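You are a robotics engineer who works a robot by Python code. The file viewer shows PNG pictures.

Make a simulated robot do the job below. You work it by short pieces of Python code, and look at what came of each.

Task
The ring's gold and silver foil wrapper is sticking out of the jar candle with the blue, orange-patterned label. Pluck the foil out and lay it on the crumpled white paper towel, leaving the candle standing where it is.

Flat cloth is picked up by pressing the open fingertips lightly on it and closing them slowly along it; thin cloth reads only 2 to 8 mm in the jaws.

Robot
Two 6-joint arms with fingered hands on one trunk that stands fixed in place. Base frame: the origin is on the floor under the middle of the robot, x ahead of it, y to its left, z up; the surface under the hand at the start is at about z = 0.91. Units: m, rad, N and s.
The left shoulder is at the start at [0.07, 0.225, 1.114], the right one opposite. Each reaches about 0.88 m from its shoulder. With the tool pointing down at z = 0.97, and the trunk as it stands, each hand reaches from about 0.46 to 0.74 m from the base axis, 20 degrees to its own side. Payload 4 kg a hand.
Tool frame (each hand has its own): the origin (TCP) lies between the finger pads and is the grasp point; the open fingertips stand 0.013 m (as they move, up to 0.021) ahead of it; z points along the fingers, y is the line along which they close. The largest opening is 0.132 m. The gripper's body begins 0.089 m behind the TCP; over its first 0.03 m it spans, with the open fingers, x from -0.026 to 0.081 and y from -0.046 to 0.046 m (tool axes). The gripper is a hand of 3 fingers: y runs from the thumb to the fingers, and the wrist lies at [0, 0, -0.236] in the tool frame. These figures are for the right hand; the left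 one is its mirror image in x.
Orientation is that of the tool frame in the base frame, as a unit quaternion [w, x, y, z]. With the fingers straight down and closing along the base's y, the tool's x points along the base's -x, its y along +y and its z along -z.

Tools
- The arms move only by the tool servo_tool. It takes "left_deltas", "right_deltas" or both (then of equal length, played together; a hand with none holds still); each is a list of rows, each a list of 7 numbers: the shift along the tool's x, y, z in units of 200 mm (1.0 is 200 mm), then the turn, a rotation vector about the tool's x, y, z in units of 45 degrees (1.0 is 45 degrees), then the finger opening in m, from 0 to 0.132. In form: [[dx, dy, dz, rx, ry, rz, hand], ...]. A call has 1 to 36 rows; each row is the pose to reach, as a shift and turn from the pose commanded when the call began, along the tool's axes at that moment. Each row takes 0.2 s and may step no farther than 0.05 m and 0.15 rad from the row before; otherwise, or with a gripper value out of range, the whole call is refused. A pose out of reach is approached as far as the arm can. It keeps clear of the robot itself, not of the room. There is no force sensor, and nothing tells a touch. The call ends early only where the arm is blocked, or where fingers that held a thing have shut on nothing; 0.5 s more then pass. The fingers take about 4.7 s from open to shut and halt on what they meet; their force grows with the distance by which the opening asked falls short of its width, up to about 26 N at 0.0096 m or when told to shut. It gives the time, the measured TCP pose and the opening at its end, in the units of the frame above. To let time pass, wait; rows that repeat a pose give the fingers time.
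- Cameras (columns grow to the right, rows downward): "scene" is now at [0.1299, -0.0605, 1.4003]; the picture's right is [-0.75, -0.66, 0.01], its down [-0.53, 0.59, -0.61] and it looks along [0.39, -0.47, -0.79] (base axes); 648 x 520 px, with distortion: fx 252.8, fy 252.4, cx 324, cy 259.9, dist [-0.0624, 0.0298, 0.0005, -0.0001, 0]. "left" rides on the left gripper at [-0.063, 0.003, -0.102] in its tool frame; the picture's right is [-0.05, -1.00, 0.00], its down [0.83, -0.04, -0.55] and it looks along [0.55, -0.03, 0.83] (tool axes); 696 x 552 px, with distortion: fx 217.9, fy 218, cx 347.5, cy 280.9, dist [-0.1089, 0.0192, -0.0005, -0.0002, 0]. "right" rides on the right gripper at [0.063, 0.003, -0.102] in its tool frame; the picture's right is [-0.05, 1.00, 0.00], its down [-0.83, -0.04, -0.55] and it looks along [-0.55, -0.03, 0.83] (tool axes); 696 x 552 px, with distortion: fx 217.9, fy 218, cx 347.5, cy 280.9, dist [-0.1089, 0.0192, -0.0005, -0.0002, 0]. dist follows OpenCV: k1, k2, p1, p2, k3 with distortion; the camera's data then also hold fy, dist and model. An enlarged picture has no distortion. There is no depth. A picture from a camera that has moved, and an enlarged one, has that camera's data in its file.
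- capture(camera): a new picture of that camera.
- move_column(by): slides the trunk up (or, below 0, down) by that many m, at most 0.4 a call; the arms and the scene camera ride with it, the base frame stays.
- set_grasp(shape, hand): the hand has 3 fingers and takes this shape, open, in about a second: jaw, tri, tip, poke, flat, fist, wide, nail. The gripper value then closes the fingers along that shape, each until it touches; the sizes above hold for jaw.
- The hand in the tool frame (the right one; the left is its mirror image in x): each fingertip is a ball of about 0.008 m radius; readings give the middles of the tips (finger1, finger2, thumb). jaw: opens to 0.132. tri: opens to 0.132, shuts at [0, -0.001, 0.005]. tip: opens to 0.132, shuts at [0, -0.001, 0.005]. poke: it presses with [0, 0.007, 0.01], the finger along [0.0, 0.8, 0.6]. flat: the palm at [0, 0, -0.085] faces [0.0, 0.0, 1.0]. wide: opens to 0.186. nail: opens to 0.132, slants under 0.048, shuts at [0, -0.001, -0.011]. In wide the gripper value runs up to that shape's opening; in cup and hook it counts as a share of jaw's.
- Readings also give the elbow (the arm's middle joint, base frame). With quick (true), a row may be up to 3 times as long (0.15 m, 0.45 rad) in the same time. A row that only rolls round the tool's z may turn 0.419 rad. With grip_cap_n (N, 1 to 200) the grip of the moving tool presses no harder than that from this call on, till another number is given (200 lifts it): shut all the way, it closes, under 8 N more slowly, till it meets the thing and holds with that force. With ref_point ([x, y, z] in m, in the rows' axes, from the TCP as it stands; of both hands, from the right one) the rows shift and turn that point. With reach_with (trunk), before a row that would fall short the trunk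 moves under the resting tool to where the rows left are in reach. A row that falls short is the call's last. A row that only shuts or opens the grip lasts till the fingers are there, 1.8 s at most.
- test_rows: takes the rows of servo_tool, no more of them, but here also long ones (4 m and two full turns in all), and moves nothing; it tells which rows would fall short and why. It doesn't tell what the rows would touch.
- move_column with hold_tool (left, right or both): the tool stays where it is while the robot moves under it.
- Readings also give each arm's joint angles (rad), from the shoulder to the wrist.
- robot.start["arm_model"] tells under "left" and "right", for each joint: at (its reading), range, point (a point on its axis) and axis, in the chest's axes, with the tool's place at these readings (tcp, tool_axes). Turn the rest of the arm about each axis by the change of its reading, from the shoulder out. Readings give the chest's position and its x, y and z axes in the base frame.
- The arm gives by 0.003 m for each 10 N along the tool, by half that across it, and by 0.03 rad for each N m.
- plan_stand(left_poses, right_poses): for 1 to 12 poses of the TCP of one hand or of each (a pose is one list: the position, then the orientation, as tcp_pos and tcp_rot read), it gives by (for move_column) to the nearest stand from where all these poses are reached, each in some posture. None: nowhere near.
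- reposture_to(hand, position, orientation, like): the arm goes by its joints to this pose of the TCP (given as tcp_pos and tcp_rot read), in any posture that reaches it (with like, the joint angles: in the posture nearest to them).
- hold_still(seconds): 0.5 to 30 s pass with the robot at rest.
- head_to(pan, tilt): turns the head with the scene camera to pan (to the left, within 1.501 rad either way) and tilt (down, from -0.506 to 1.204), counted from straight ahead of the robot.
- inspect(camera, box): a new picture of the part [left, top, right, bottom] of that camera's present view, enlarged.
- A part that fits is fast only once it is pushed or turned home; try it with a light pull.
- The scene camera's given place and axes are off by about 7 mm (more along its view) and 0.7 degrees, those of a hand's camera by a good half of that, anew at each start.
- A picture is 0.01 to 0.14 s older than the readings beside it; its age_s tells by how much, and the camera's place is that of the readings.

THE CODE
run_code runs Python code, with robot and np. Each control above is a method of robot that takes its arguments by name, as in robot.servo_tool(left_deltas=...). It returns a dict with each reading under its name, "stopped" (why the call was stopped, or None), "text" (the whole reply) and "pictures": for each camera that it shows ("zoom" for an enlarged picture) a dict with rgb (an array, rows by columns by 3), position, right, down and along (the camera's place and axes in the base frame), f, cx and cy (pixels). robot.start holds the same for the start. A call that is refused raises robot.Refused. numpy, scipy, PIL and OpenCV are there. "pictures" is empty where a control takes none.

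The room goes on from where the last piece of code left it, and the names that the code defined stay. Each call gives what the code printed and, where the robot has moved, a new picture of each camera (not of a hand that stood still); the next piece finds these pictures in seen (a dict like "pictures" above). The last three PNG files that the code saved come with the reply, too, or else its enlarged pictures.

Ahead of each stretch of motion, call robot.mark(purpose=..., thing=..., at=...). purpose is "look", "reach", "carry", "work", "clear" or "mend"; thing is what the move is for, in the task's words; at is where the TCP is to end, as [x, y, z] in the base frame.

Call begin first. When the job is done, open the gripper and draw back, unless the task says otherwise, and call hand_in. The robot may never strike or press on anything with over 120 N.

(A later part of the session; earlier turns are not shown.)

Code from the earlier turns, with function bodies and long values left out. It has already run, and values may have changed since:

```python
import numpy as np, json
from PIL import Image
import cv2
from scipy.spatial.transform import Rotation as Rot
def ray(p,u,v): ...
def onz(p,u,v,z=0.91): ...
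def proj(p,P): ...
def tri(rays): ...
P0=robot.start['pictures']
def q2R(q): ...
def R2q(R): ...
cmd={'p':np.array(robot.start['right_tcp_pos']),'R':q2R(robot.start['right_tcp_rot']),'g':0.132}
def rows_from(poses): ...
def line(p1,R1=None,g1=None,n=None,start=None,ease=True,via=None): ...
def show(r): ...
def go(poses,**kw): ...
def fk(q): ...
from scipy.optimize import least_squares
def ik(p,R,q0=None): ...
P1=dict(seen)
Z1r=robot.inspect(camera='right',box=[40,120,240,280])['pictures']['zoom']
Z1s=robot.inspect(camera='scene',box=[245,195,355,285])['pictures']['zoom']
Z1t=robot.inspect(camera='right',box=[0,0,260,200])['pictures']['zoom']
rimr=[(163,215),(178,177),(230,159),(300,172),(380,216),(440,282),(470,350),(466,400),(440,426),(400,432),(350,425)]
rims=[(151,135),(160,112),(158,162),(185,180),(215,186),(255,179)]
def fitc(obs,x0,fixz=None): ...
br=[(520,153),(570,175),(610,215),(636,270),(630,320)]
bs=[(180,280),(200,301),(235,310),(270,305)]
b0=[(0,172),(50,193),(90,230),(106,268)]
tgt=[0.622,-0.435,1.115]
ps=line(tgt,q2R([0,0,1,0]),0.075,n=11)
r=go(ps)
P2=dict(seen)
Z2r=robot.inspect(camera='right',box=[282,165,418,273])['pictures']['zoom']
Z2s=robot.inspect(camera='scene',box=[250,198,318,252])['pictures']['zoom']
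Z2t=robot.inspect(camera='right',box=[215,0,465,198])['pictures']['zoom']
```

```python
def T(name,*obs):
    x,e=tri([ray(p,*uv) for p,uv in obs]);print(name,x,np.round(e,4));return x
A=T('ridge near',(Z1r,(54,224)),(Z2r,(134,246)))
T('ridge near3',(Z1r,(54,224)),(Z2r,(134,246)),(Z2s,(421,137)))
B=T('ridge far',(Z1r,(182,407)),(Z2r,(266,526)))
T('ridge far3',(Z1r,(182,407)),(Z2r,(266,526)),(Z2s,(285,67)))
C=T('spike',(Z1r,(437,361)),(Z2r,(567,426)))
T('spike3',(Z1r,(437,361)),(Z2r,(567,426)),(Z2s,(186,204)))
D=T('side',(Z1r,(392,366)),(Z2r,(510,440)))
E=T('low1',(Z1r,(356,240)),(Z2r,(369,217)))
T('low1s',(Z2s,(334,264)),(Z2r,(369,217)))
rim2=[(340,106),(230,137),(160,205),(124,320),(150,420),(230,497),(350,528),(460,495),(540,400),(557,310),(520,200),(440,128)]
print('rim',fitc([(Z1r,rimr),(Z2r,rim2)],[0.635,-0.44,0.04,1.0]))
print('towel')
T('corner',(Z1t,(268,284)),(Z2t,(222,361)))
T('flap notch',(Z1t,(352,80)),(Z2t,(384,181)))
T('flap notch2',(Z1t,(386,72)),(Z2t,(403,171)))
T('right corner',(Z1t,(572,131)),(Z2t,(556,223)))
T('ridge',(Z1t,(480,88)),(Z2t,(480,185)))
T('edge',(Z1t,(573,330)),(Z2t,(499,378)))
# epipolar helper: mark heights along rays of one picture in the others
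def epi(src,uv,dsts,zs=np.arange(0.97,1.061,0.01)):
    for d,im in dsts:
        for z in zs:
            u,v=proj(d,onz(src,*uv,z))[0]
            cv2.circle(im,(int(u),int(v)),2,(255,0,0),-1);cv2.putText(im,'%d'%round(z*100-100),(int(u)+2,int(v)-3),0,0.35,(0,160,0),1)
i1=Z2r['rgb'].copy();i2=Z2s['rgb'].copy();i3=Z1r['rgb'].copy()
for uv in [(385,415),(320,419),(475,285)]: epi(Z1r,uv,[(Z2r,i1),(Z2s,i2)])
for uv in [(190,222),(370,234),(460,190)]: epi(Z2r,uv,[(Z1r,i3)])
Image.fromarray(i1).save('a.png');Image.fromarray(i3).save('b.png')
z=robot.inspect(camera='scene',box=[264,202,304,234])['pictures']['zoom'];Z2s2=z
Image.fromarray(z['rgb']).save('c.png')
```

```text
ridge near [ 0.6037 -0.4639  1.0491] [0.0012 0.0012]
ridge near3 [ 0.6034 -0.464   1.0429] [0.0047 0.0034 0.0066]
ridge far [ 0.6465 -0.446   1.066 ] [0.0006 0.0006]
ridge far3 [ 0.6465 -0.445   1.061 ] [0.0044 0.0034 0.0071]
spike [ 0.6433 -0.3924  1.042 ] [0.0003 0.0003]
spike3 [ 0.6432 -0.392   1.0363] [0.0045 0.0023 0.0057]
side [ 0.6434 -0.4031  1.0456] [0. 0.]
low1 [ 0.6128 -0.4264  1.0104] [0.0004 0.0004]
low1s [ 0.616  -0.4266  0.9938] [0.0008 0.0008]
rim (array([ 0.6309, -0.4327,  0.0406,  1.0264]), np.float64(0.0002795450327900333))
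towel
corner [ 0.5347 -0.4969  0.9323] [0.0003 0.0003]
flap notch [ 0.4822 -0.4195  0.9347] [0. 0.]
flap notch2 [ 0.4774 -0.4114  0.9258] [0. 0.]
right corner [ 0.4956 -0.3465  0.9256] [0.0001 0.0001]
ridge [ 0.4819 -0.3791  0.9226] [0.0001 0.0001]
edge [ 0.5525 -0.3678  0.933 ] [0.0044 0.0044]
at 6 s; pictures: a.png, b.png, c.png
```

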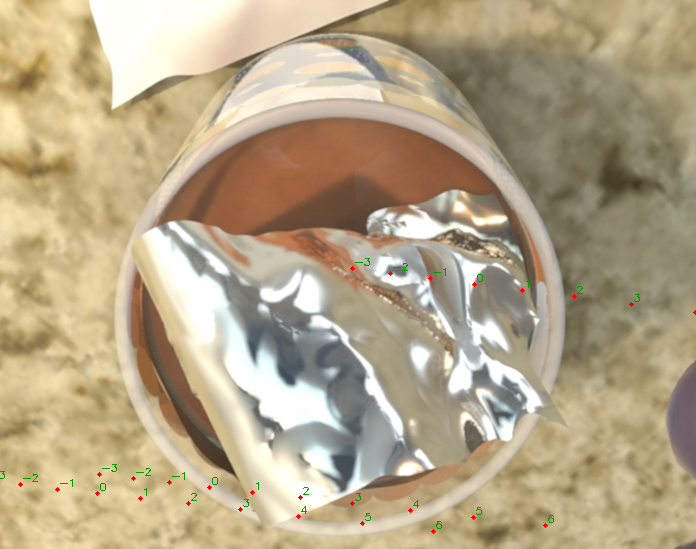

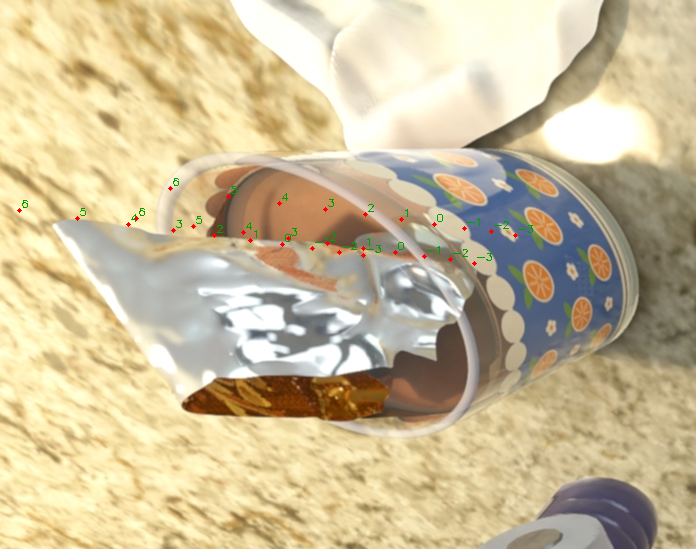

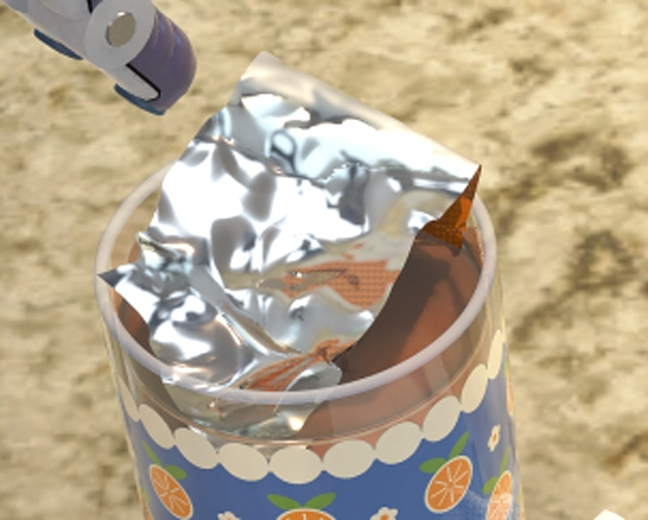

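```python
R2=r
def tips(r): return np.array(r['right_tcp_pos'])+q2R(r['right_tcp_rot']).apply(np.array(r['right_fingertips']))
def drawtips(p,r,name):
    im=p['rgb'].copy()
    for t in tips(r):
        o=np.array(p['position']);d=(t-o);L=np.linalg.norm(d);d/=L
        a=np.cross(d,[0,0,1.]);a/=np.linalg.norm(a);b=np.cross(d,a)
        for th in np.linspace(0,2*np.pi,40):
            u,v=proj(p,t+0.008*(np.cos(th)*a+np.sin(th)*b))[0];cv2.circle(im,(int(round(u)),int(round(v))),1,(255,0,0),-1)
        print(name,proj(p,t))
    Image.fromarray(im).save(name)
Zf=robot.inspect(camera='right',box=[215,170,485,384])['pictures']['zoom'];drawtips(Zf,R2,'a.png')
Zfs=robot.inspect(camera='scene',box=[245,160,315,216])['pictures']['zoom'];drawtips(Zfs,R2,'b.png')
Z2st=robot.inspect(camera='scene',box=[265,215,355,287])['pictures']['zoom'];Image.fromarray(Z2st['rgb']).save('c.png')
```

```text
a.png [[526.7593 202.36  ]]
a.png [[514.0802 290.904 ]]
a.png [[141.0295 268.8443]]
b.png [[258.6219 400.6429]]
b.png [[206.8991 368.0785]]
b.png [[437.9268 251.364 ]]
at 6 s; pictures: a.png, b.png, c.png
```

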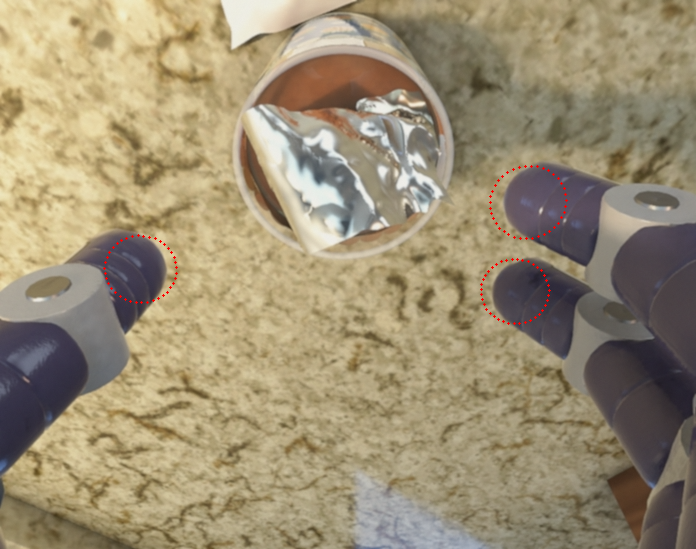

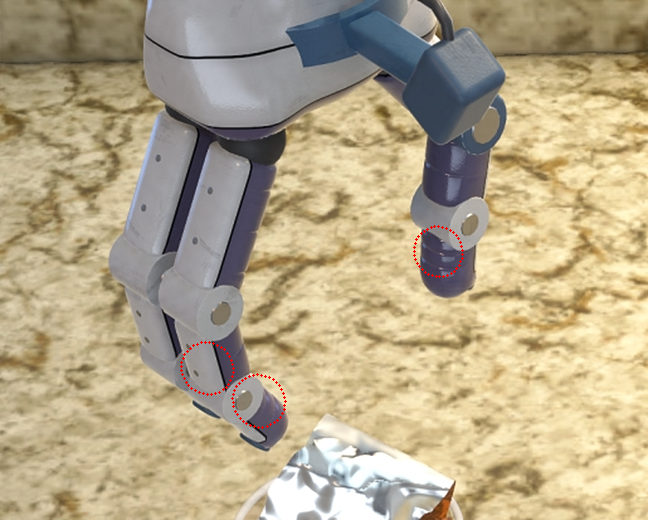

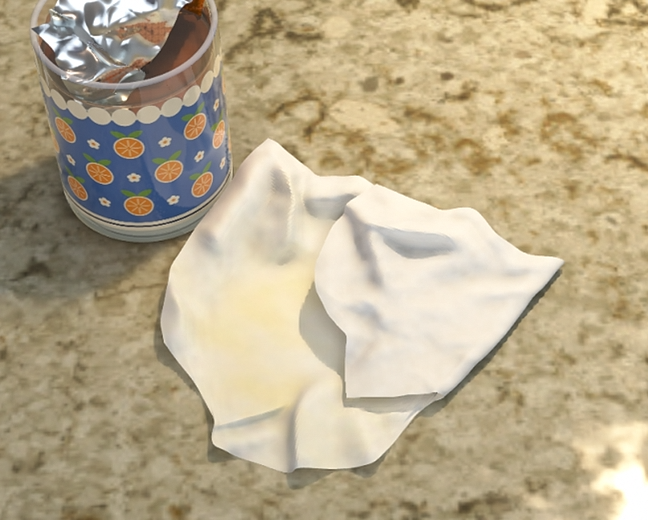

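```python
def adj(p,x):
    M=np.stack([p['right'],p['down'],p['along']],1);M2=M@Rot.from_rotvec(x[3:]).as_matrix()
    q=dict(p);q['position']=np.array(p['position'])+M@x[:3];q['right'],q['down'],q['along']=M2.T;return q
pts={'A':[('h',Z1r,(54,224)),('h',Z2r,(135,243)),('s',Z2s2,(481,165))],
'B':[('h',Z1r,(182,407)),('h',Z2r,(267,526)),('s',Z2s2,(261,51))],
'C':[('h',Z1r,(437,361)),('h',Z2r,(567,426)),('s',Z2s2,(97,274))],
't1':[('h',Z1t,(264,284)),('h',Z2t,(224,361)),('s',Z2st,(376,184))],
't2':[('h',Z1t,(352,80)),('h',Z2t,(384,181)),('s',Z2st,(346,335))],
't3':[('h',Z1t,(572,131)),('h',Z2t,(556,223)),('s',Z2st,(214,425))],
't4':[('h',Z2t,(267,517)),('s',Z2st,(269,138))],
't5':[('h',Z2t,(92,65)),('s',Z2st,(564,259))],
't6':[('h',Z2t,(433,117)),('s',Z2st,(346,398))],
}
tp=tips(R2)
known=[('s',Zfs,(264,424),tp[0]+[0,0.002,0.001]),('s',Zfs,(447,271),tp[2]+[0,-0.002,0.001]),
('h',Zf,(540,200),tp[0]+[0,0.002,0.001]),('h',Zf,(525,292),tp[1]+[0,0.002,0.001]),('h',Zf,(130,264),tp[2]+[0,-0.002,0.001])]
def res(x):
    X={'h':x[:6],'s':x[6:]};out=[]
    for n,ob in pts.items():
        rs=[ray(adj(p,X[c]),*uv) for c,p,uv in ob];P,_=tri(rs)
        for o,d in rs: out+=list(np.cross(P-o,d)/0.0007)
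    for c,p,uv,P in known:
        o,d=ray(adj(p,X[c]),*uv);out+=list(np.cross(P-o,d)/0.001)
    out+=list(x/np.array([.002,.002,.003,.004,.004,.004,.004,.004,.006,.007,.007,.007]))
    return out
s=least_squares(res,np.zeros(12),x_scale=0.003);XH,XS=s.x[:6],s.x[6:];print(XH,XS,s.cost)
X={'h':XH,'s':XS};PT={}
for n,ob in pts.items(): PT[n]=T(n,*[(adj(p,X[c]),uv) for c,p,uv in ob])
h1,h2,s2=adj(Z1r,XH),adj(Z2r,XH),adj(Z2s2,XS)
print('rim',fitc([(h1,rimr),(h2,rim2)],[0.635,-0.44,0.04,1.0]))
print('base',fitc([(h1,br),(adj(P0['right'],XH),b0)],[0.635,-0.44,0.04,0.91]))
A,B=PT['A'],PT['B'];e1=(B-A)/np.linalg.norm(B-A);e2=np.cross([0,0,1.],e1);e2/=np.linalg.norm(e2);e3=np.cross(e1,e2);Fm=np.stack([e1,e2,e3]);print(Fm,np.linalg.norm(B-A))
def dens(pl,n=30): return np.concatenate([np.linspace(a,b,n) for a,b in zip(pl[:-1],pl[1:])])
def match(pa,la,pb,lb):
    rb=[ray(pb,*q) for q in dens(lb)]
    for uv in la:
        ra=ray(pa,*uv);c=[tri([ra,x]) for x in rb];i=np.argmin([e[0] for _,e in c]);P=c[i][0]
        print(uv,P,np.round(Fm@(P-A)*1000,1),round(c[i][1][0],4))
print('near edge');match(s2,[(465,190),(440,212),(415,232),(405,270),(385,305),(365,335),(340,355)],h2,[(135,243),(160,224),(190,221),(230,233),(260,235),(310,228),(370,234),(430,240)])
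print('far edge');match(s2,[(245,72),(229,104),(205,120),(185,140),(168,165),(158,205),(138,238),(140,258)],h2,[(267,526),(300,515),(350,492),(380,478),(420,472),(462,463),(487,441),(510,440),(522,416),(540,414),(567,426)])
print('far edge b');match(s2,[(245,72),(229,104),(205,120),(185,140),(168,165),(158,205),(138,238),(140,258)],h1,[(182,405),(195,390),(215,377),(260,376),(320,376),(355,370),(392,366),(398,352),(437,361)])
print('back near corner')
for z in np.arange(1.0,1.04,0.005): print(z,np.round(Fm@(onz(s2,460,250,z)-A)*1000,1),np.round(Fm@(onz(h1,385,415,z)-A)*1000,1),np.round(Fm@(onz(h1,320,419,z)-A)*1000,1))
Image.fromarray(Z1r['rgb'][330:450,160:420]).resize((1300,600),Image.BICUBIC).save('a.png')
Image.fromarray(Z2s2['rgb'][140:300,360:540]).resize((900,800),Image.BICUBIC).save('b.png')
```

```text
[ 0.0005  0.0004  0.0036  0.0007  0.0012 -0.0011] [ 0.0027 -0.0018 -0.0063  0.0065 -0.0045 -0.0012] 15.431840165693144
A [ 0.606  -0.4633  1.0456] [0.0008 0.0011 0.0007]
B [ 0.6491 -0.4448  1.0629] [0.0006 0.0007 0.0009]
C [ 0.6457 -0.3918  1.0389] [0.0006 0.0004 0.0002]
t1 [ 0.5375 -0.4952  0.9327] [0.0002 0.0004 0.0005]
t2 [ 0.4848 -0.4188  0.9325] [0.0001 0.0005 0.0005]
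t3 [ 0.4982 -0.3463  0.9242] [0.0007 0.0003 0.0005]
t4 [ 0.6056 -0.4887  0.9225] [0.001 0.001]
t5 [ 0.4455 -0.5289  0.9201] [0. 0.]
t6 [ 0.4659 -0.3985  0.922 ] [0.0007 0.0007]
rim (array([ 0.6334, -0.4321,  0.0406,  1.0236]), np.float64(0.00034494165187043564))
base (array([ 0.6347, -0.435 ,  0.0415,  0.9148]), np.float64(0.00036487301156595554))
[[ 0.8625  0.3695  0.3457]
 [-0.3938  0.9192  0.    ]
 [-0.3178 -0.1361  0.9383]] 0.0499475322942198
near edge
(465, 190) [ 0.605  -0.4571  1.0426] [ 0.3  6.  -3.4] 0.0
(440, 212) [ 0.6072 -0.4516  1.0389] [ 3.  10.2 -8.3] 0.0
(415, 232) [ 0.6093 -0.4461  1.0358] [  5.8  14.5 -12.7] 0.0
(405, 270) [ 0.6124 -0.4446  1.0242] [  5.   14.6 -24.7] 0.0
(385, 305) [ 0.6137 -0.4391  1.0172] [  5.8  19.1 -32.4] 0.0
(365, 335) [ 0.6157 -0.4344  1.0106] [  7.   22.7 -39.9] 0.0
(340, 355) [ 0.6173 -0.4281  1.0083] [  9.8  27.9 -43.4] 0.0
far edge
(245, 72) [ 0.6482 -0.4384  1.061 ] [50.9  6.2 -2.4] 0.0
(229, 104) [ 0.6506 -0.4348  1.0534] [ 51.7   8.6 -10.8] 0.0
(205, 120) [ 0.6406 -0.4211  1.0636] [51.6 25.1  0.1] 0.0
(185, 140) [ 0.6245 -0.4043  1.0785] [49.1 46.9 16.9] 0.0
(168, 165) [ 0.6352 -0.4066  1.0643] [52.6 40.6  0.5] 0.0
(158, 205) [ 0.6343 -0.4018  1.0574] [51.2 45.3 -6.3] 0.0
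(138, 238) [ 0.6528 -0.4079  1.0332] [ 56.5  32.5 -34.1] 0.0
(140, 258) [ 0.6668 -0.4167  1.013 ] [ 58.4  18.8 -56.3] 0.0
far edge b
(245, 72) [ 0.6439 -0.4352  1.0654] [49.8 10.8  2.7] 0.0
(229, 104) [ 0.641  -0.4279  1.0632] [49.3 18.7  0.5] 0.0
(205, 120) [ 0.6413 -0.4216  1.0629] [51.8 24.4 -0.7] 0.0
(185, 140) [ 0.6425 -0.4167  1.06  ] [53.6 28.4 -4.5] 0.0
(168, 165) [ 0.6444 -0.4129  1.0547] [ 54.9  31.2 -10.5] 0.0
(158, 205) [ 0.6457 -0.4096  1.0455] [ 54.1  33.7 -20.1] 0.0001
(138, 238) [ 0.6451 -0.4028  1.0413] [ 54.6  40.1 -24.8] 0.0
(140, 258) [ 0.6443 -0.4017  1.037 ] [ 52.8  41.5 -28.6] 0.0
back near corner
1.0 [  0.1 -18.7 -48.7] [ 45.2 -25.8 -65.3] [ 35.9 -49.9 -61.9]
1.005 [ -0.6 -13.7 -43.1] [ 47.5 -20.  -60.8] [ 38.4 -43.5 -57.4]
1.0099999999999998 [ -1.2  -8.8 -37.5] [ 49.7 -14.2 -56.3] [ 40.8 -37.2 -53. ]
1.0149999999999997 [ -1.8  -3.9 -32. ] [ 52.   -8.4 -51.8] [ 43.3 -30.9 -48.6]
1.0199999999999996 [ -2.5   1.  -26.4] [ 54.2  -2.7 -47.3] [ 45.7 -24.5 -44.2]
1.0249999999999995 [ -3.1   5.9 -20.9] [ 56.4   3.1 -42.8] [ 48.2 -18.2 -39.7]
1.0299999999999994 [ -3.7  10.8 -15.3] [ 58.7   8.9 -38.3] [ 50.6 -11.8 -35.3]
1.0349999999999993 [-4.4 15.7 -9.7] [ 60.9  14.7 -33.8] [ 53.1  -5.5 -30.9]
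1.0399999999999991 [-5.  20.7 -4.2] [ 63.2  20.5 -29.3] [ 55.5   0.8 -26.5]
at 6 s; pictures: a.png, b.png
```

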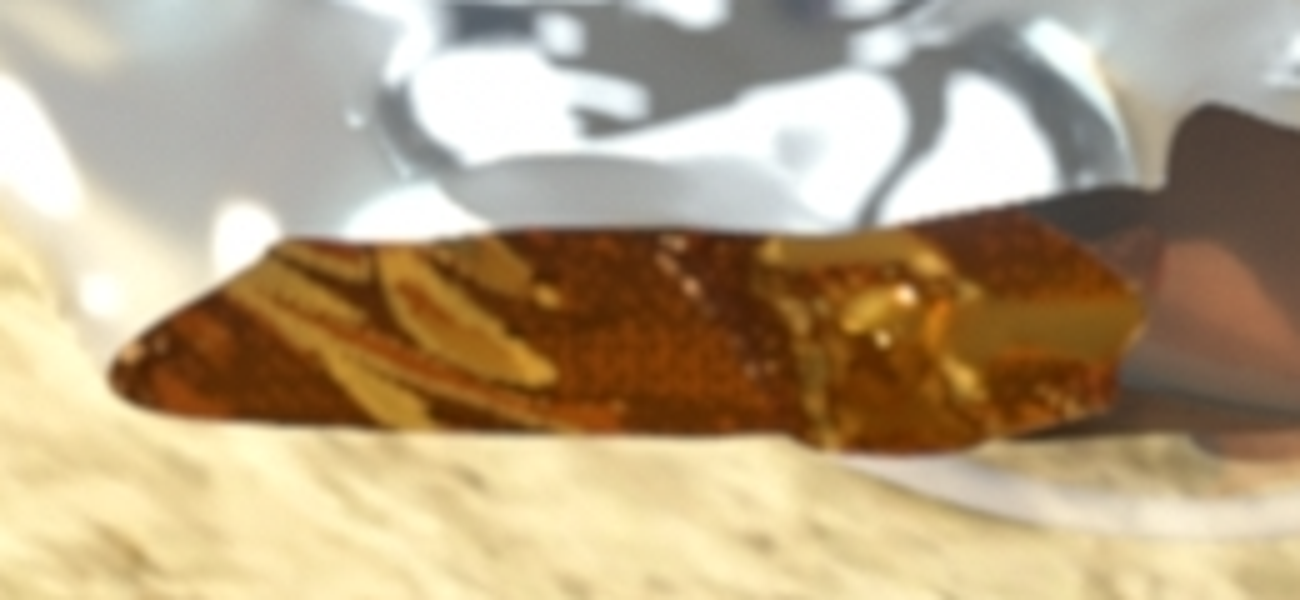

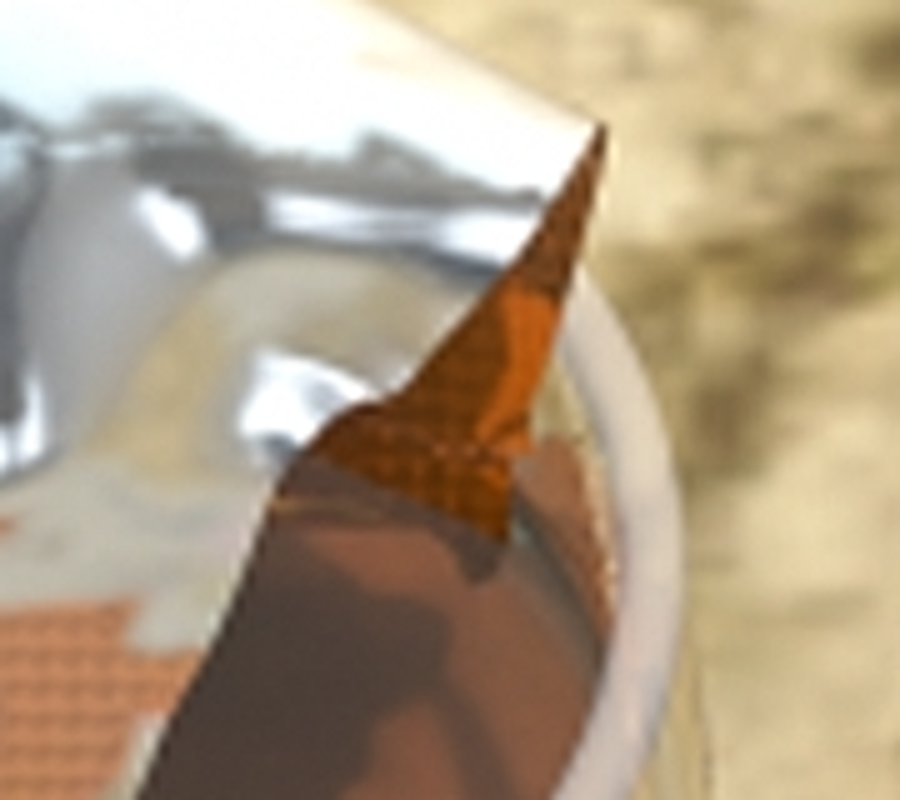

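```python
Z2r2=robot.inspect(camera='right',box=[298,190,404,274])['pictures']['zoom']
Image.fromarray(Z2r['rgb'][170:549,110:590]).resize((1200,948),Image.BICUBIC).save('a.png')
Image.fromarray(Z1r['rgb'][190:450,30:510]).resize((1200,650),Image.BICUBIC).save('b.png')
Image.fromarray(Z2s2['rgb'][30:460,80:510]).resize((1075,1075),Image.BICUBIC).save('c.png')
hf=adj(Zf,XH);Rt=q2R(R2['right_tcp_rot']);pt=np.array(R2['right_tcp_pos'])
def onx(p,uv,x):
    o,d=ray(p,*uv);o=Rt.inv().apply(o-pt);d=Rt.inv().apply(d);return o+d*(x-o[0])/d[0]
print(onx(hf,(657,200),0.022),onx(hf,(48,288),0.010),onx(adj(P2['right'],XH),(536,294),0.024),onx(adj(P2['right'],XH),(161,334),0.013))
```

```text
[ 0.022   0.0562 -0.0191] [ 0.01   -0.0514 -0.0187] [ 0.024   0.0564 -0.0543] [ 0.013  -0.0589 -0.0533]
at 6 s; pictures: a.png, b.png, c.png
```

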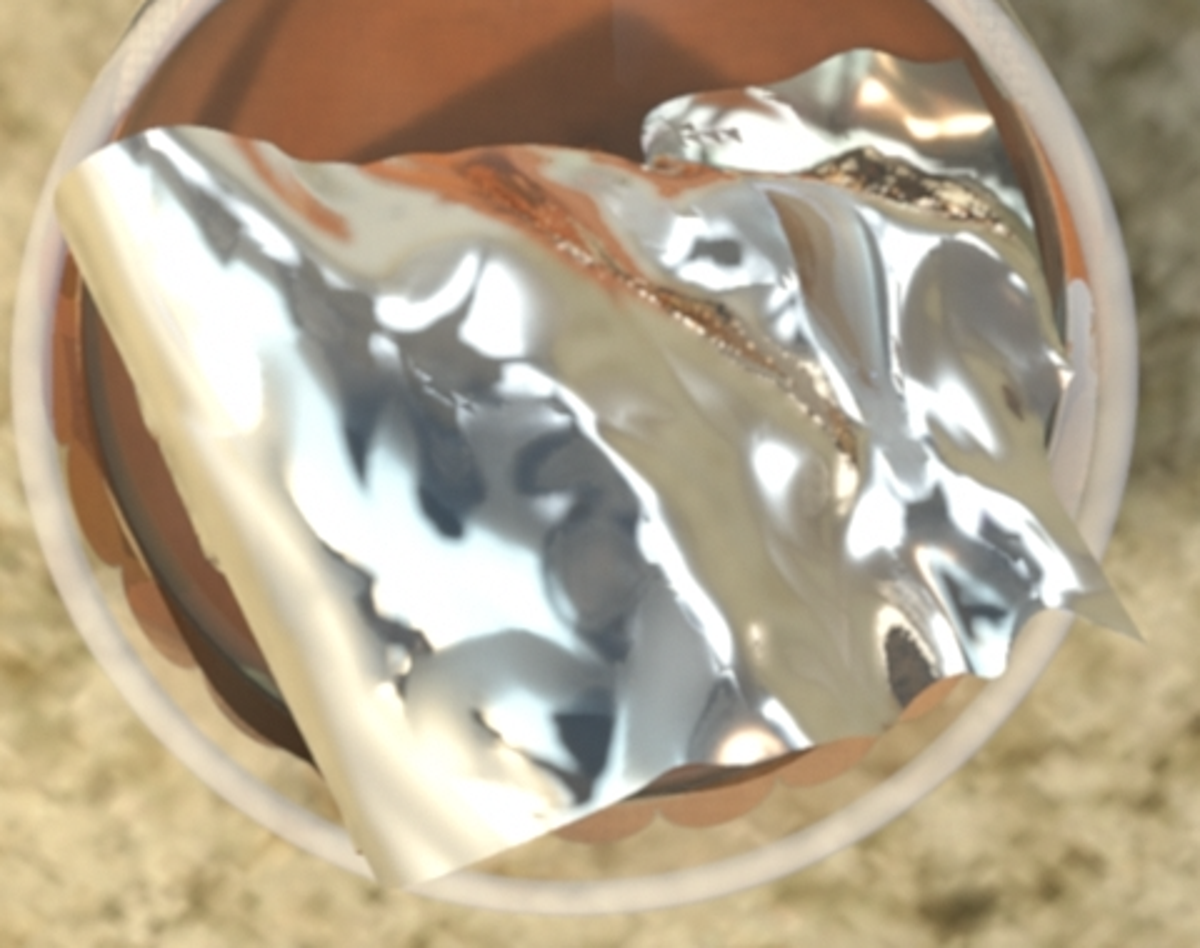

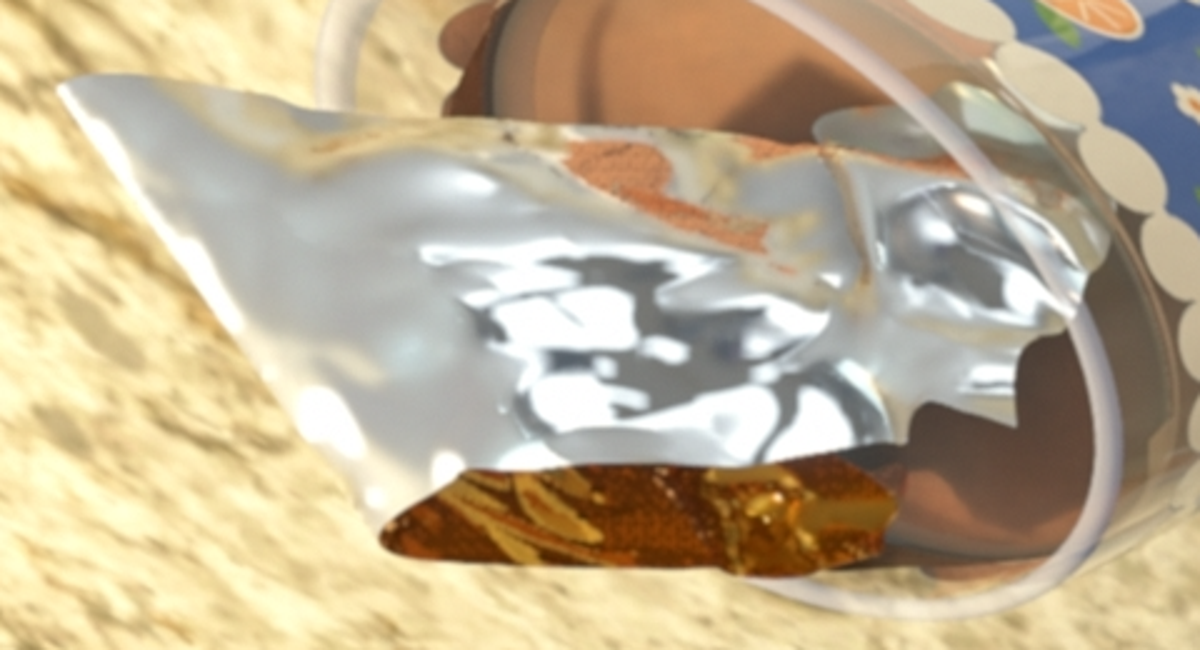

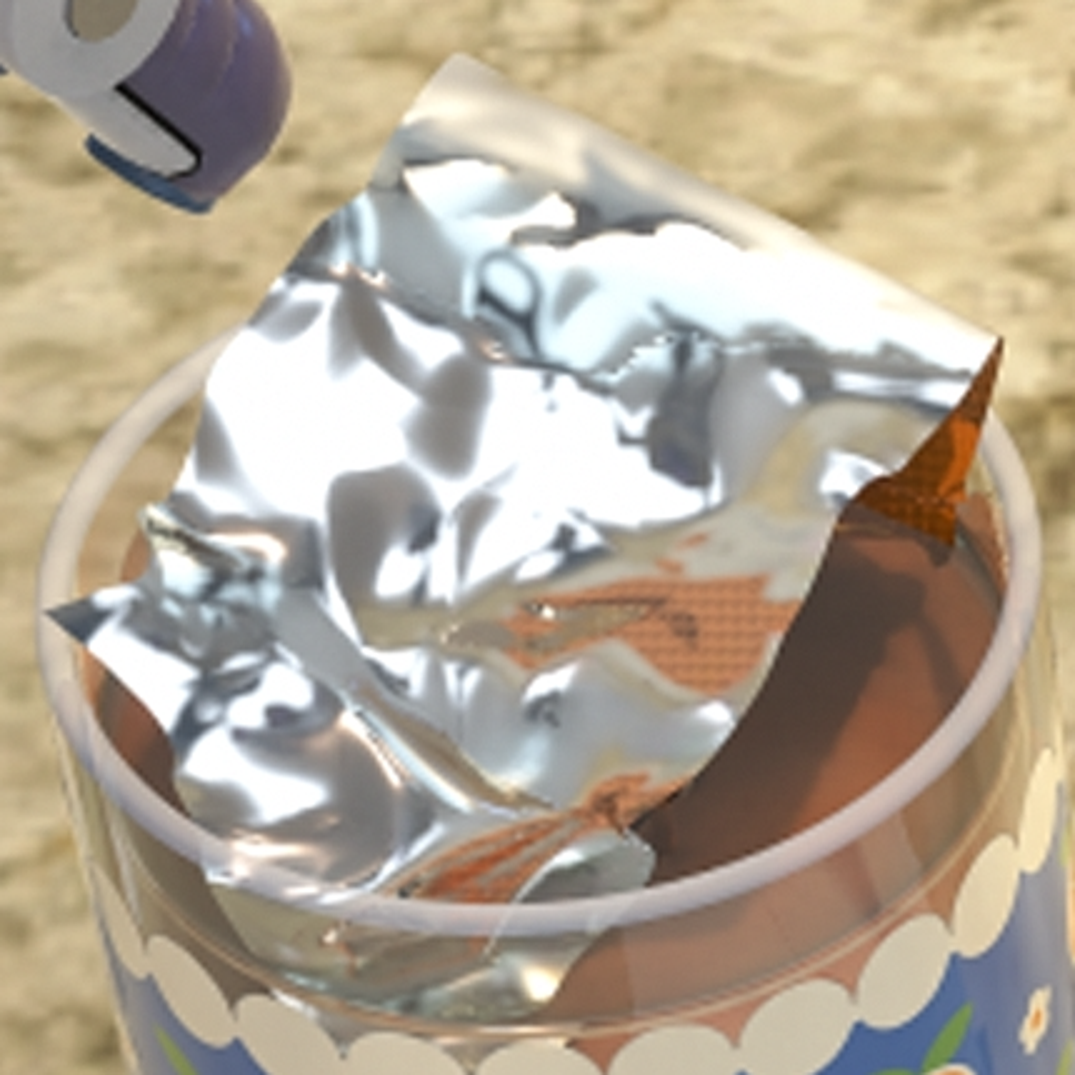

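```python
def L(a,b,c): return A+Fm.T@np.array([a,b,c])/1000
def grasp_pose(Tc,Fc,tilt=8):
    y=(Fc-Tc)/np.linalg.norm(Fc-Tc)
    z=-Fm[2]*np.cos(np.radians(tilt))+Fm[1]*np.sin(np.radians(tilt));z-=y*(z@y);z/=np.linalg.norm(z)
    Rg=Rot.from_matrix(np.stack([np.cross(y,z),y,z],1))
    return (Tc+Fc)/2-0.005*z+0.0008*y,Rg
pg,Rg=grasp_pose(L(-6.5,2.5,-7.5),L(59,8,-13))
print(pg,Rg.as_matrix().T)
pre=pg-0.03*Rg.apply([0,0,1])
ps=line(pre,Rg,0.071,n=13)
print(robot.test_rows(right_deltas=rows_from(ps+[(pg,Rg,0.071)]))['text'])
robot.mark(purpose='reach',thing='foil wrapper in the jar candle',at=[float(v) for v in pre])
r=go(ps);R3=r
```

```text
[ 0.6296 -0.4481  1.0501] [[-0.4946  0.8627  0.1056]
 [ 0.8502  0.455   0.265 ]
 [ 0.1806  0.2209 -0.9584]]
every row is in reach
right fingertips at the last pose, as now bent (base frame): [[0.659, -0.417, 1.06], [0.671, -0.438, 1.058], [0.589, -0.468, 1.036]]
stopped None
time 9.4
right_tcp_pos [0.6235, -0.4566, 1.0816]
right_tcp_rot [0.022, 0.502, 0.853, 0.144]
right_opening 0.0706
right_shape jaw
right_fingertips [[0.0116, 0.0427, 0.0045], [-0.0124, 0.0429, 0.0048], [-0.0002, -0.0454, 0.0038]]
right_joint angles [2.325, 0.653, 0.0, 1.197, -0.161, -0.955, -0.944]
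right_elbow [0.2749, -0.4207, 1.4469]
chest position [0.0251, -0.0002, 1.294]
at 9 s; pictures: scene, right
```

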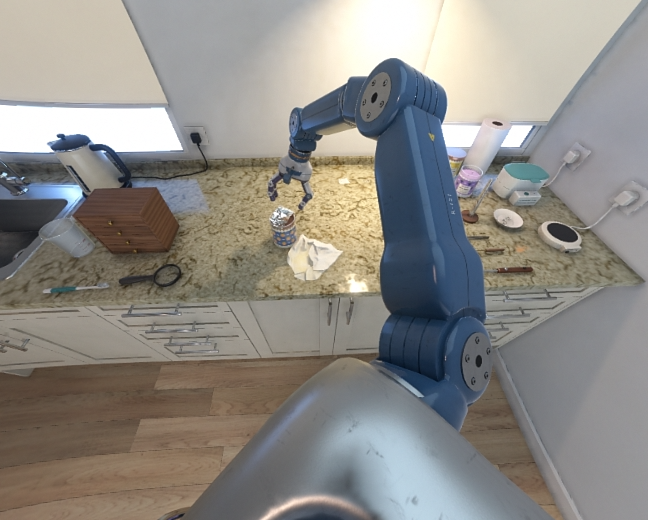

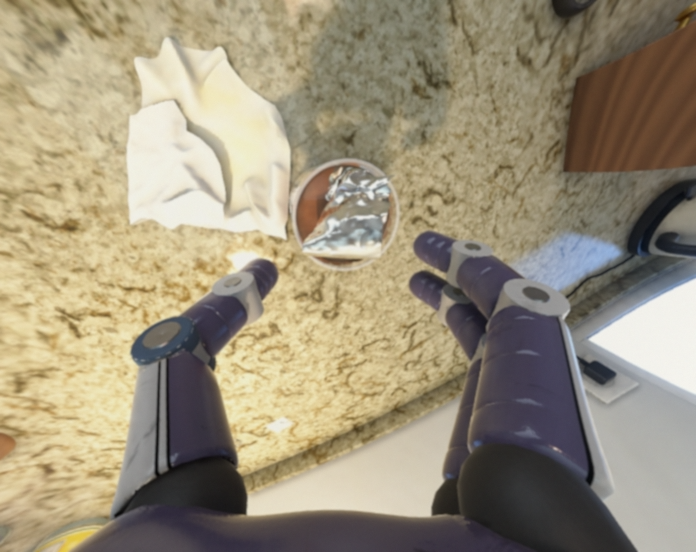

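```python
P3=dict(seen)
Z3r=robot.inspect(camera='right',box=[235,140,455,314])['pictures']['zoom']
Z3s=robot.inspect(camera='scene',box=[255,180,321,233])['pictures']['zoom']
Z3t=robot.inspect(camera='right',box=[80,25,360,250])['pictures']['zoom']
print(proj(adj(Z3r,XH),[A,B,PT['C']]),proj(adj(Z3r,XH),tips(R3)))
print(proj(adj(Z3s,XS),[A,B,PT['C']]),proj(adj(Z3s,XS),tips(R3)))
print(pre,np.array(R3['right_tcp_pos'])-pre,(Rg.inv()*q2R(R3['right_tcp_rot'])).as_rotvec())
print(proj(adj(Z3t,XH),[PT['t%d'%i] for i in range(1,7)]))
```

```text
[[232.2326 367.4511]
 [456.7361 381.4627]
 [510.7087 128.9788]] [[592.242  350.3588]
 [574.0648 460.5183]
 [116.1295 429.861 ]]
[[384.8832 311.4233]
 [248.2613 239.8427]
 [143.327  381.2696]] [[181.4085 192.8301]
 [205.7219 153.6482]
 [453.3288 271.4528]]
[ 0.6242 -0.4547  1.0789] [-0.0007 -0.0019  0.0027] [-0.0025  0.0016 -0.0007]
[[395.2463 496.6483]
 [294.3655 268.049 ]
 [377.5942  85.0825]
 [532.7562 527.1817]
 [165.7842 483.7822]
 [256.6146 189.0675]]
at 9 s; pictures: 044_zoom.png, 045_zoom.png, 046_zoom.png
```

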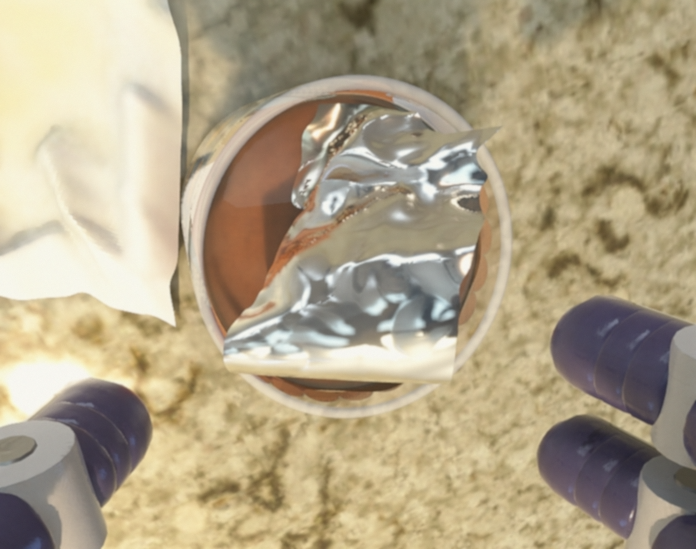

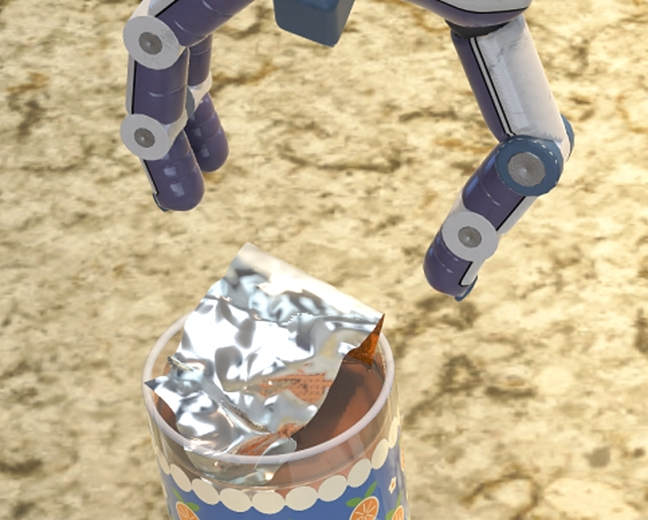

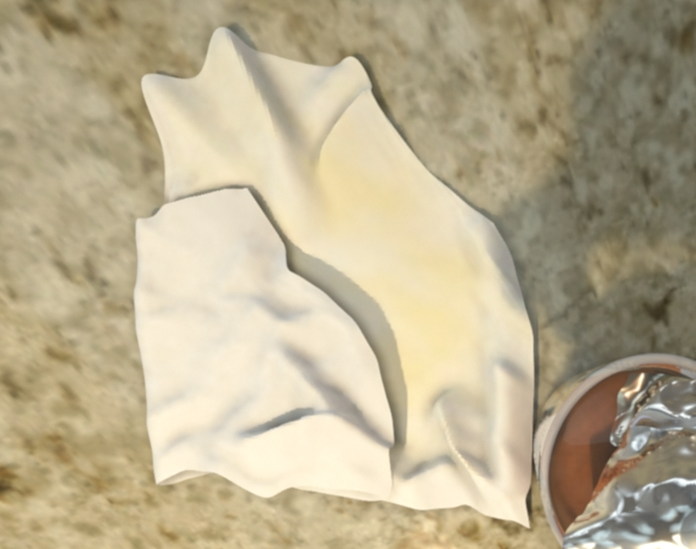

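```python
for n,uv in {'A':(225,369),'B':(452,381),'C':(501,126)}.items(): pts[n].append(('h',Z3r,uv))
for n,uv in {'t1':(389,498),'t2':(288,267),'t3':(370,88),'t4':(529,527),'t5':(157,484),'t6':(247,188)}.items(): pts[n].append(('h',Z3t,uv))
tp=tips(R3);R3R=q2R(R3['right_tcp_rot'])
known+=[('s',Z3s,(180,188),tp[0]+R3R.apply([0,0.001,-0.001])),('s',Z3s,(449,270),tp[2]+R3R.apply([0,-0.001,-0.001]))]
s=least_squares(res,np.zeros(12),x_scale=0.003);XH,XS=s.x[:6],s.x[6:];print(XH,XS,s.cost)
X={'h':XH,'s':XS};PT={}
for n,ob in pts.items(): PT[n]=T(n,*[(adj(p,X[c]),uv) for c,p,uv in ob])
h1,h2,h3,s2=adj(Z1r,XH),adj(Z2r,XH),adj(Z3r,XH),adj(Z2s2,XS)
rim3=[(350,82),(260,112),(205,185),(195,260),(215,335),(280,396),(350,409),(420,392),(480,330),(504,240),(485,165),(430,103)]
RIM=fitc([(h1,rimr),(h2,rim2),(h3,rim3)],[0.635,-0.44,0.04,1.0]);print('rim',RIM);RIM=RIM[0]
A,B=PT['A'],PT['B'];e1=(B-A)/np.linalg.norm(B-A);e2=np.cross([0,0,1.],e1);e2/=np.linalg.norm(e2);e3=np.cross(e1,e2);Fm=np.stack([e1,e2,e3]);print(Fm,np.linalg.norm(B-A))
print('far edge');match(h1,[(195,390),(215,377),(260,376),(290,376),(320,376),(355,370),(392,366)],h3,[(452,381),(455,350),(459,315),(461,290),(472,262),(480,235),(483,215),(480,195),(487,180),(477,155),(501,126)])
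print('near edge');match(h1,[(80,220),(110,223),(160,235),(230,238),(300,242),(356,248)],h3,[(225,369),(224,345),(235,322),(256,300),(270,270),(285,235),(304,210)])
pg,Rg2=grasp_pose(L(-6.5,2.5,-7.5),L(59,8,-13));print(pg,(Rg.inv()*Rg2).as_rotvec())
for y in (-0.0454,-0.04,-0.034,-0.03):
    t=pg+Rg2.apply([0,y,0.004]);print(t,np.hypot(np.linalg.norm(t[:2]-RIM[:2])-RIM[2],t[2]-RIM[3])-0.0102)
```

```text
[0.0008 0.0007 0.0023 0.0076 0.0023 0.0001] [ 0.0036 -0.0019 -0.0101  0.0053 -0.0037 -0.0035] 23.871465253412545
A [ 0.6043 -0.4628  1.0463] [0.0009 0.0011 0.0006 0.0002]
B [ 0.6475 -0.4441  1.0636] [0.0007 0.0008 0.0008 0.0003]
C [ 0.6437 -0.3909  1.0396] [0.0007 0.0002 0.0001 0.0006]
t1 [ 0.5349 -0.4945  0.934 ] [0.0004 0.0006 0.0005 0.0005]
t2 [ 0.4822 -0.4179  0.934 ] [0.0001 0.0005 0.0004 0.0002]
t3 [ 0.4954 -0.3457  0.9254] [0.0007 0.0003 0.0005 0.0007]
t4 [ 0.603  -0.4874  0.924 ] [0.0009 0.0012 0.0004]
t5 [ 0.4427 -0.528   0.922 ] [0.0002 0.0001 0.0002]
t6 [ 0.4629 -0.3977  0.9239] [0.0004 0.0008 0.0005]
rim (array([ 0.6311, -0.4315,  0.0406,  1.0241]), np.float64(0.0005306158815666081))
[[ 0.8618  0.3727  0.3441]
 [-0.3969  0.9178  0.    ]
 [-0.3158 -0.1366  0.9389]] 0.050159641765620024
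far edge
(195, 390) [ 0.6417 -0.4331  1.0665] [50.2 12.4  3. ] 0.0
(215, 377) [ 0.6388 -0.4259  1.066 ] [50.2 20.2  2.6] 0.0
(260, 376) [ 0.6402 -0.4194  1.0618] [52.4 25.6 -2.7] 0.0
(290, 376) [ 0.6417 -0.4164  1.0578] [53.4 27.7 -7.4] 0.0
(320, 376) [ 0.6434 -0.4136  1.0532] [ 54.3  29.6 -12.6] 0.0
(355, 370) [ 0.6436 -0.4084  1.048 ] [ 54.7  34.3 -18.2] 0.0
(392, 366) [ 0.6445 -0.403   1.0423] [ 55.5  38.9 -24.7] 0.0
near edge
(80, 220) [ 0.6023 -0.4274  1.067 ] [18.6 33.3 15.2] 0.0
(110, 223) [ 0.6036 -0.435   1.0565] [13.2 25.8  6. ] 0.0
(160, 235) [ 0.6085 -0.4686  1.0221] [ -6.9  -7.  -23.2] 0.0
(230, 238) [ 0.6116 -0.4724  1.0017] [-12.7 -11.7 -42.9] 0.0
(300, 242) [ 0.6135 -0.4449  1.0069] [  1.   12.7 -42.4] 0.0
(356, 248) [ 0.6182 -0.4521  0.9825] [ -6.1   4.3 -65.8] 0.0
[ 0.6279 -0.4475  1.0508] [ 0.002  0.001 -0.003]
[ 0.5901 -0.4674  1.035 ] 0.007477506909391064
[ 0.5946 -0.465   1.0364] 0.004945778129163693
[ 0.5997 -0.4622  1.038 ] 0.004021298142182432
[ 0.6031 -0.4604  1.039 ] 0.004686040045114614
at 9 s; pictures: none, as the robot has not moved
```

```python
cmd['p']=cmd['p']+np.array([-0.0003,-0.0012,0.0022])
pg,Rg=grasp_pose(L(-6.5,2.5,-7.5),L(59,9.5,-8),tilt=10);print(pg)
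for y in (-0.0454,-0.04,-0.034,-0.03):
    t=pg+Rg.apply([0,y,0.004]);print(t,np.hypot(np.linalg.norm(t[:2]-RIM[:2])-RIM[2],t[2]-RIM[3])-0.0102)
robot.mark(purpose='reach',thing='foil wrapper in the jar candle',at=[float(v) for v in pg])
r=go(line(pg,Rg,0.066,n=6));R4=r
print('tips local',np.round((tips(r)-A)@Fm.T*1000,1))
Z4r=robot.inspect(camera='right',box=[235,150,455,324])['pictures']['zoom']
Z4s=robot.inspect(camera='scene',box=[255,188,315,236])['pictures']['zoom']
```

```text
[ 0.6266 -0.4475  1.053 ]
[ 0.5903 -0.4676  1.0341] 0.006891746505139389
[ 0.5948 -0.4651  1.0359] 0.004564196205539696
[ 0.5997 -0.4623  1.0379] 0.003993492951973182
[ 0.6029 -0.4604  1.0393] 0.004913993952137654
stopped None
time 11.0
right_tcp_pos [0.6249, -0.4461, 1.0522]
right_tcp_rot [0.03, 0.483, 0.856, 0.181]
right_opening 0.0648
right_shape jaw
right_fingertips [[0.0113, 0.0399, 0.0049], [-0.0121, 0.0398, 0.0052], [0.0003, -0.0414, 0.0044]]
right_joint angles [2.279, 0.681, 0.0, 1.227, -0.059, -0.874, -1.072]
right_elbow [0.2812, -0.4296, 1.438]
chest position [0.0253, -0.0002, 1.294]
tips local [[ 64.4  23.2  -6.3]
 [ 66.7   0.3 -10.6]
 [-15.3   3.8  -7.4]]
at 11 s; pictures: scene, right, 048_zoom.png, 049_zoom.png
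```

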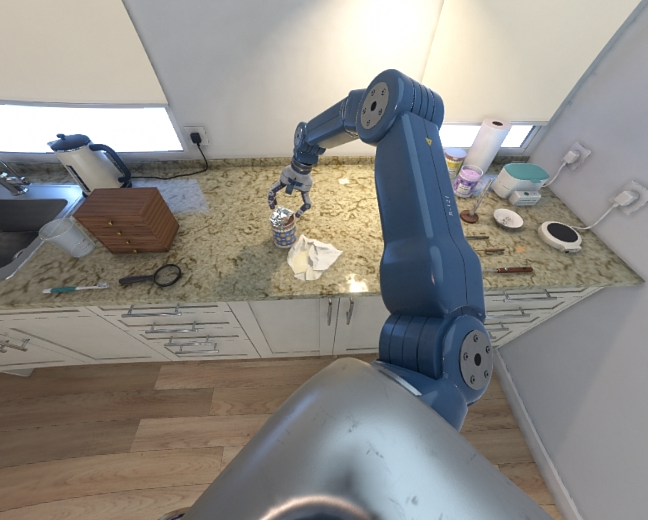

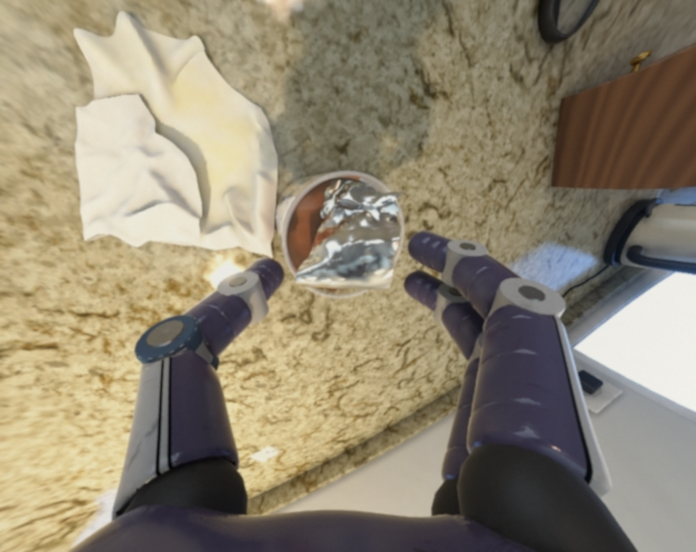

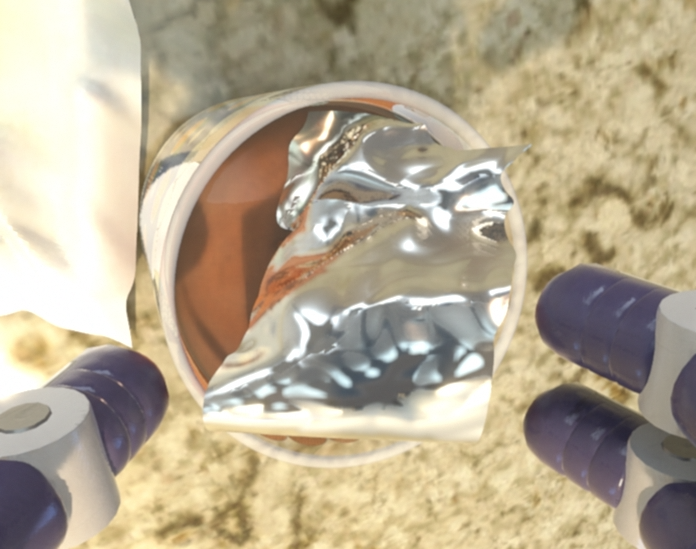

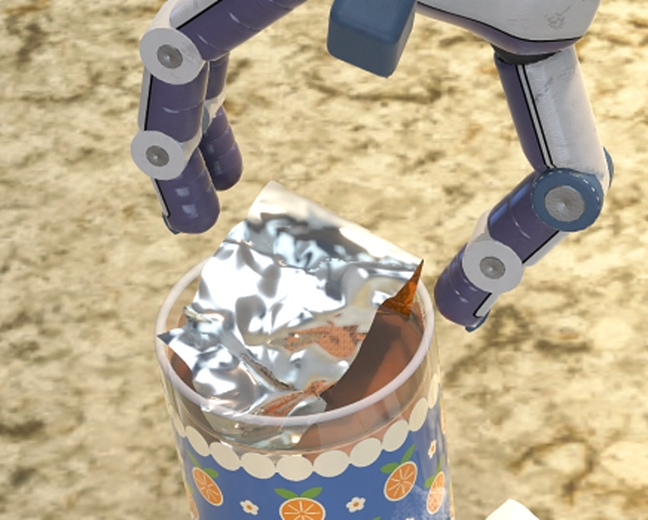

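```python
r=go([(pg,Rg,0.036)],grip_cap_n=4);R5=r
print(r['text'])
print('tips local',np.round((tips(r)-A)@Fm.T*1000,1))
Z5r=robot.inspect(camera='right',box=[235,150,455,324])['pictures']['zoom']
Z5s=robot.inspect(camera='scene',box=[255,188,315,236])['pictures']['zoom']
```

```text
stopped None
time 12.1
right_tcp_pos [0.6249, -0.446, 1.0524]
right_tcp_rot [0.03, 0.483, 0.856, 0.181]
right_opening 0.0372
right_shape jaw
right_fingertips [[0.0114, 0.0257, 0.0034], [-0.0116, 0.0256, 0.0048], [0.0002, -0.0252, 0.0036]]
right_joint angles [2.281, 0.681, 0.0, 1.227, -0.059, -0.874, -1.07]
right_elbow [0.2812, -0.4296, 1.438]
chest position [0.0252, -0.0003, 1.294]
time: 12.1
left_tcp_pos: [0.5462, 0.2242, 1.3061]
left_tcp_rot: [-0.002, 0.0, 1.0, 0.0]
left_opening: 0.1321
left_shape: jaw
left_fingertips: [[-0.0125, 0.0741, 0.0048], [0.0119, 0.0733, 0.0053], [-0.0002, -0.0755, 0.0039]]
left_joint angles: [2.817, 0.0, 0.0, 1.457, 0.0, -1.344, 1.571]
left_elbow: [0.1993, 0.2236, 1.5923]
right_tcp_pos: [0.6249, -0.446, 1.0524]
right_tcp_rot: [0.03, 0.483, 0.856, 0.181]
right_opening: 0.0372
right_shape: jaw
right_fingertips: [[0.0114, 0.0257, 0.0034], [-0.0116, 0.0256, 0.0048], [0.0002, -0.0252, 0.0036]]
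right_joint angles: [2.281, 0.681, 0.0, 1.227, -0.059, -0.874, -1.07]
right_elbow: [0.2812, -0.4296, 1.438]
right joints allow a turn about the tool's z of: [4.014, -1.92]
trunk travel left (down, up): [-0.827, 0.013]
chest position: [0.0252, -0.0003, 1.294]
chest axes: [[0.9998, 0.0, -0.0192], [0.0, 1.0, 0.0], [0.0192, 0.0, 0.9998]]
head pan, tilt: [-0.85, 0.902]
tips local [[50.4 21.7 -4.6]
 [52.6 -0.6 -9.9]
 [ 0.9  5.4 -6.5]]
at 12 s; pictures: scene, right, 052_zoom.png, 053_zoom.png
```

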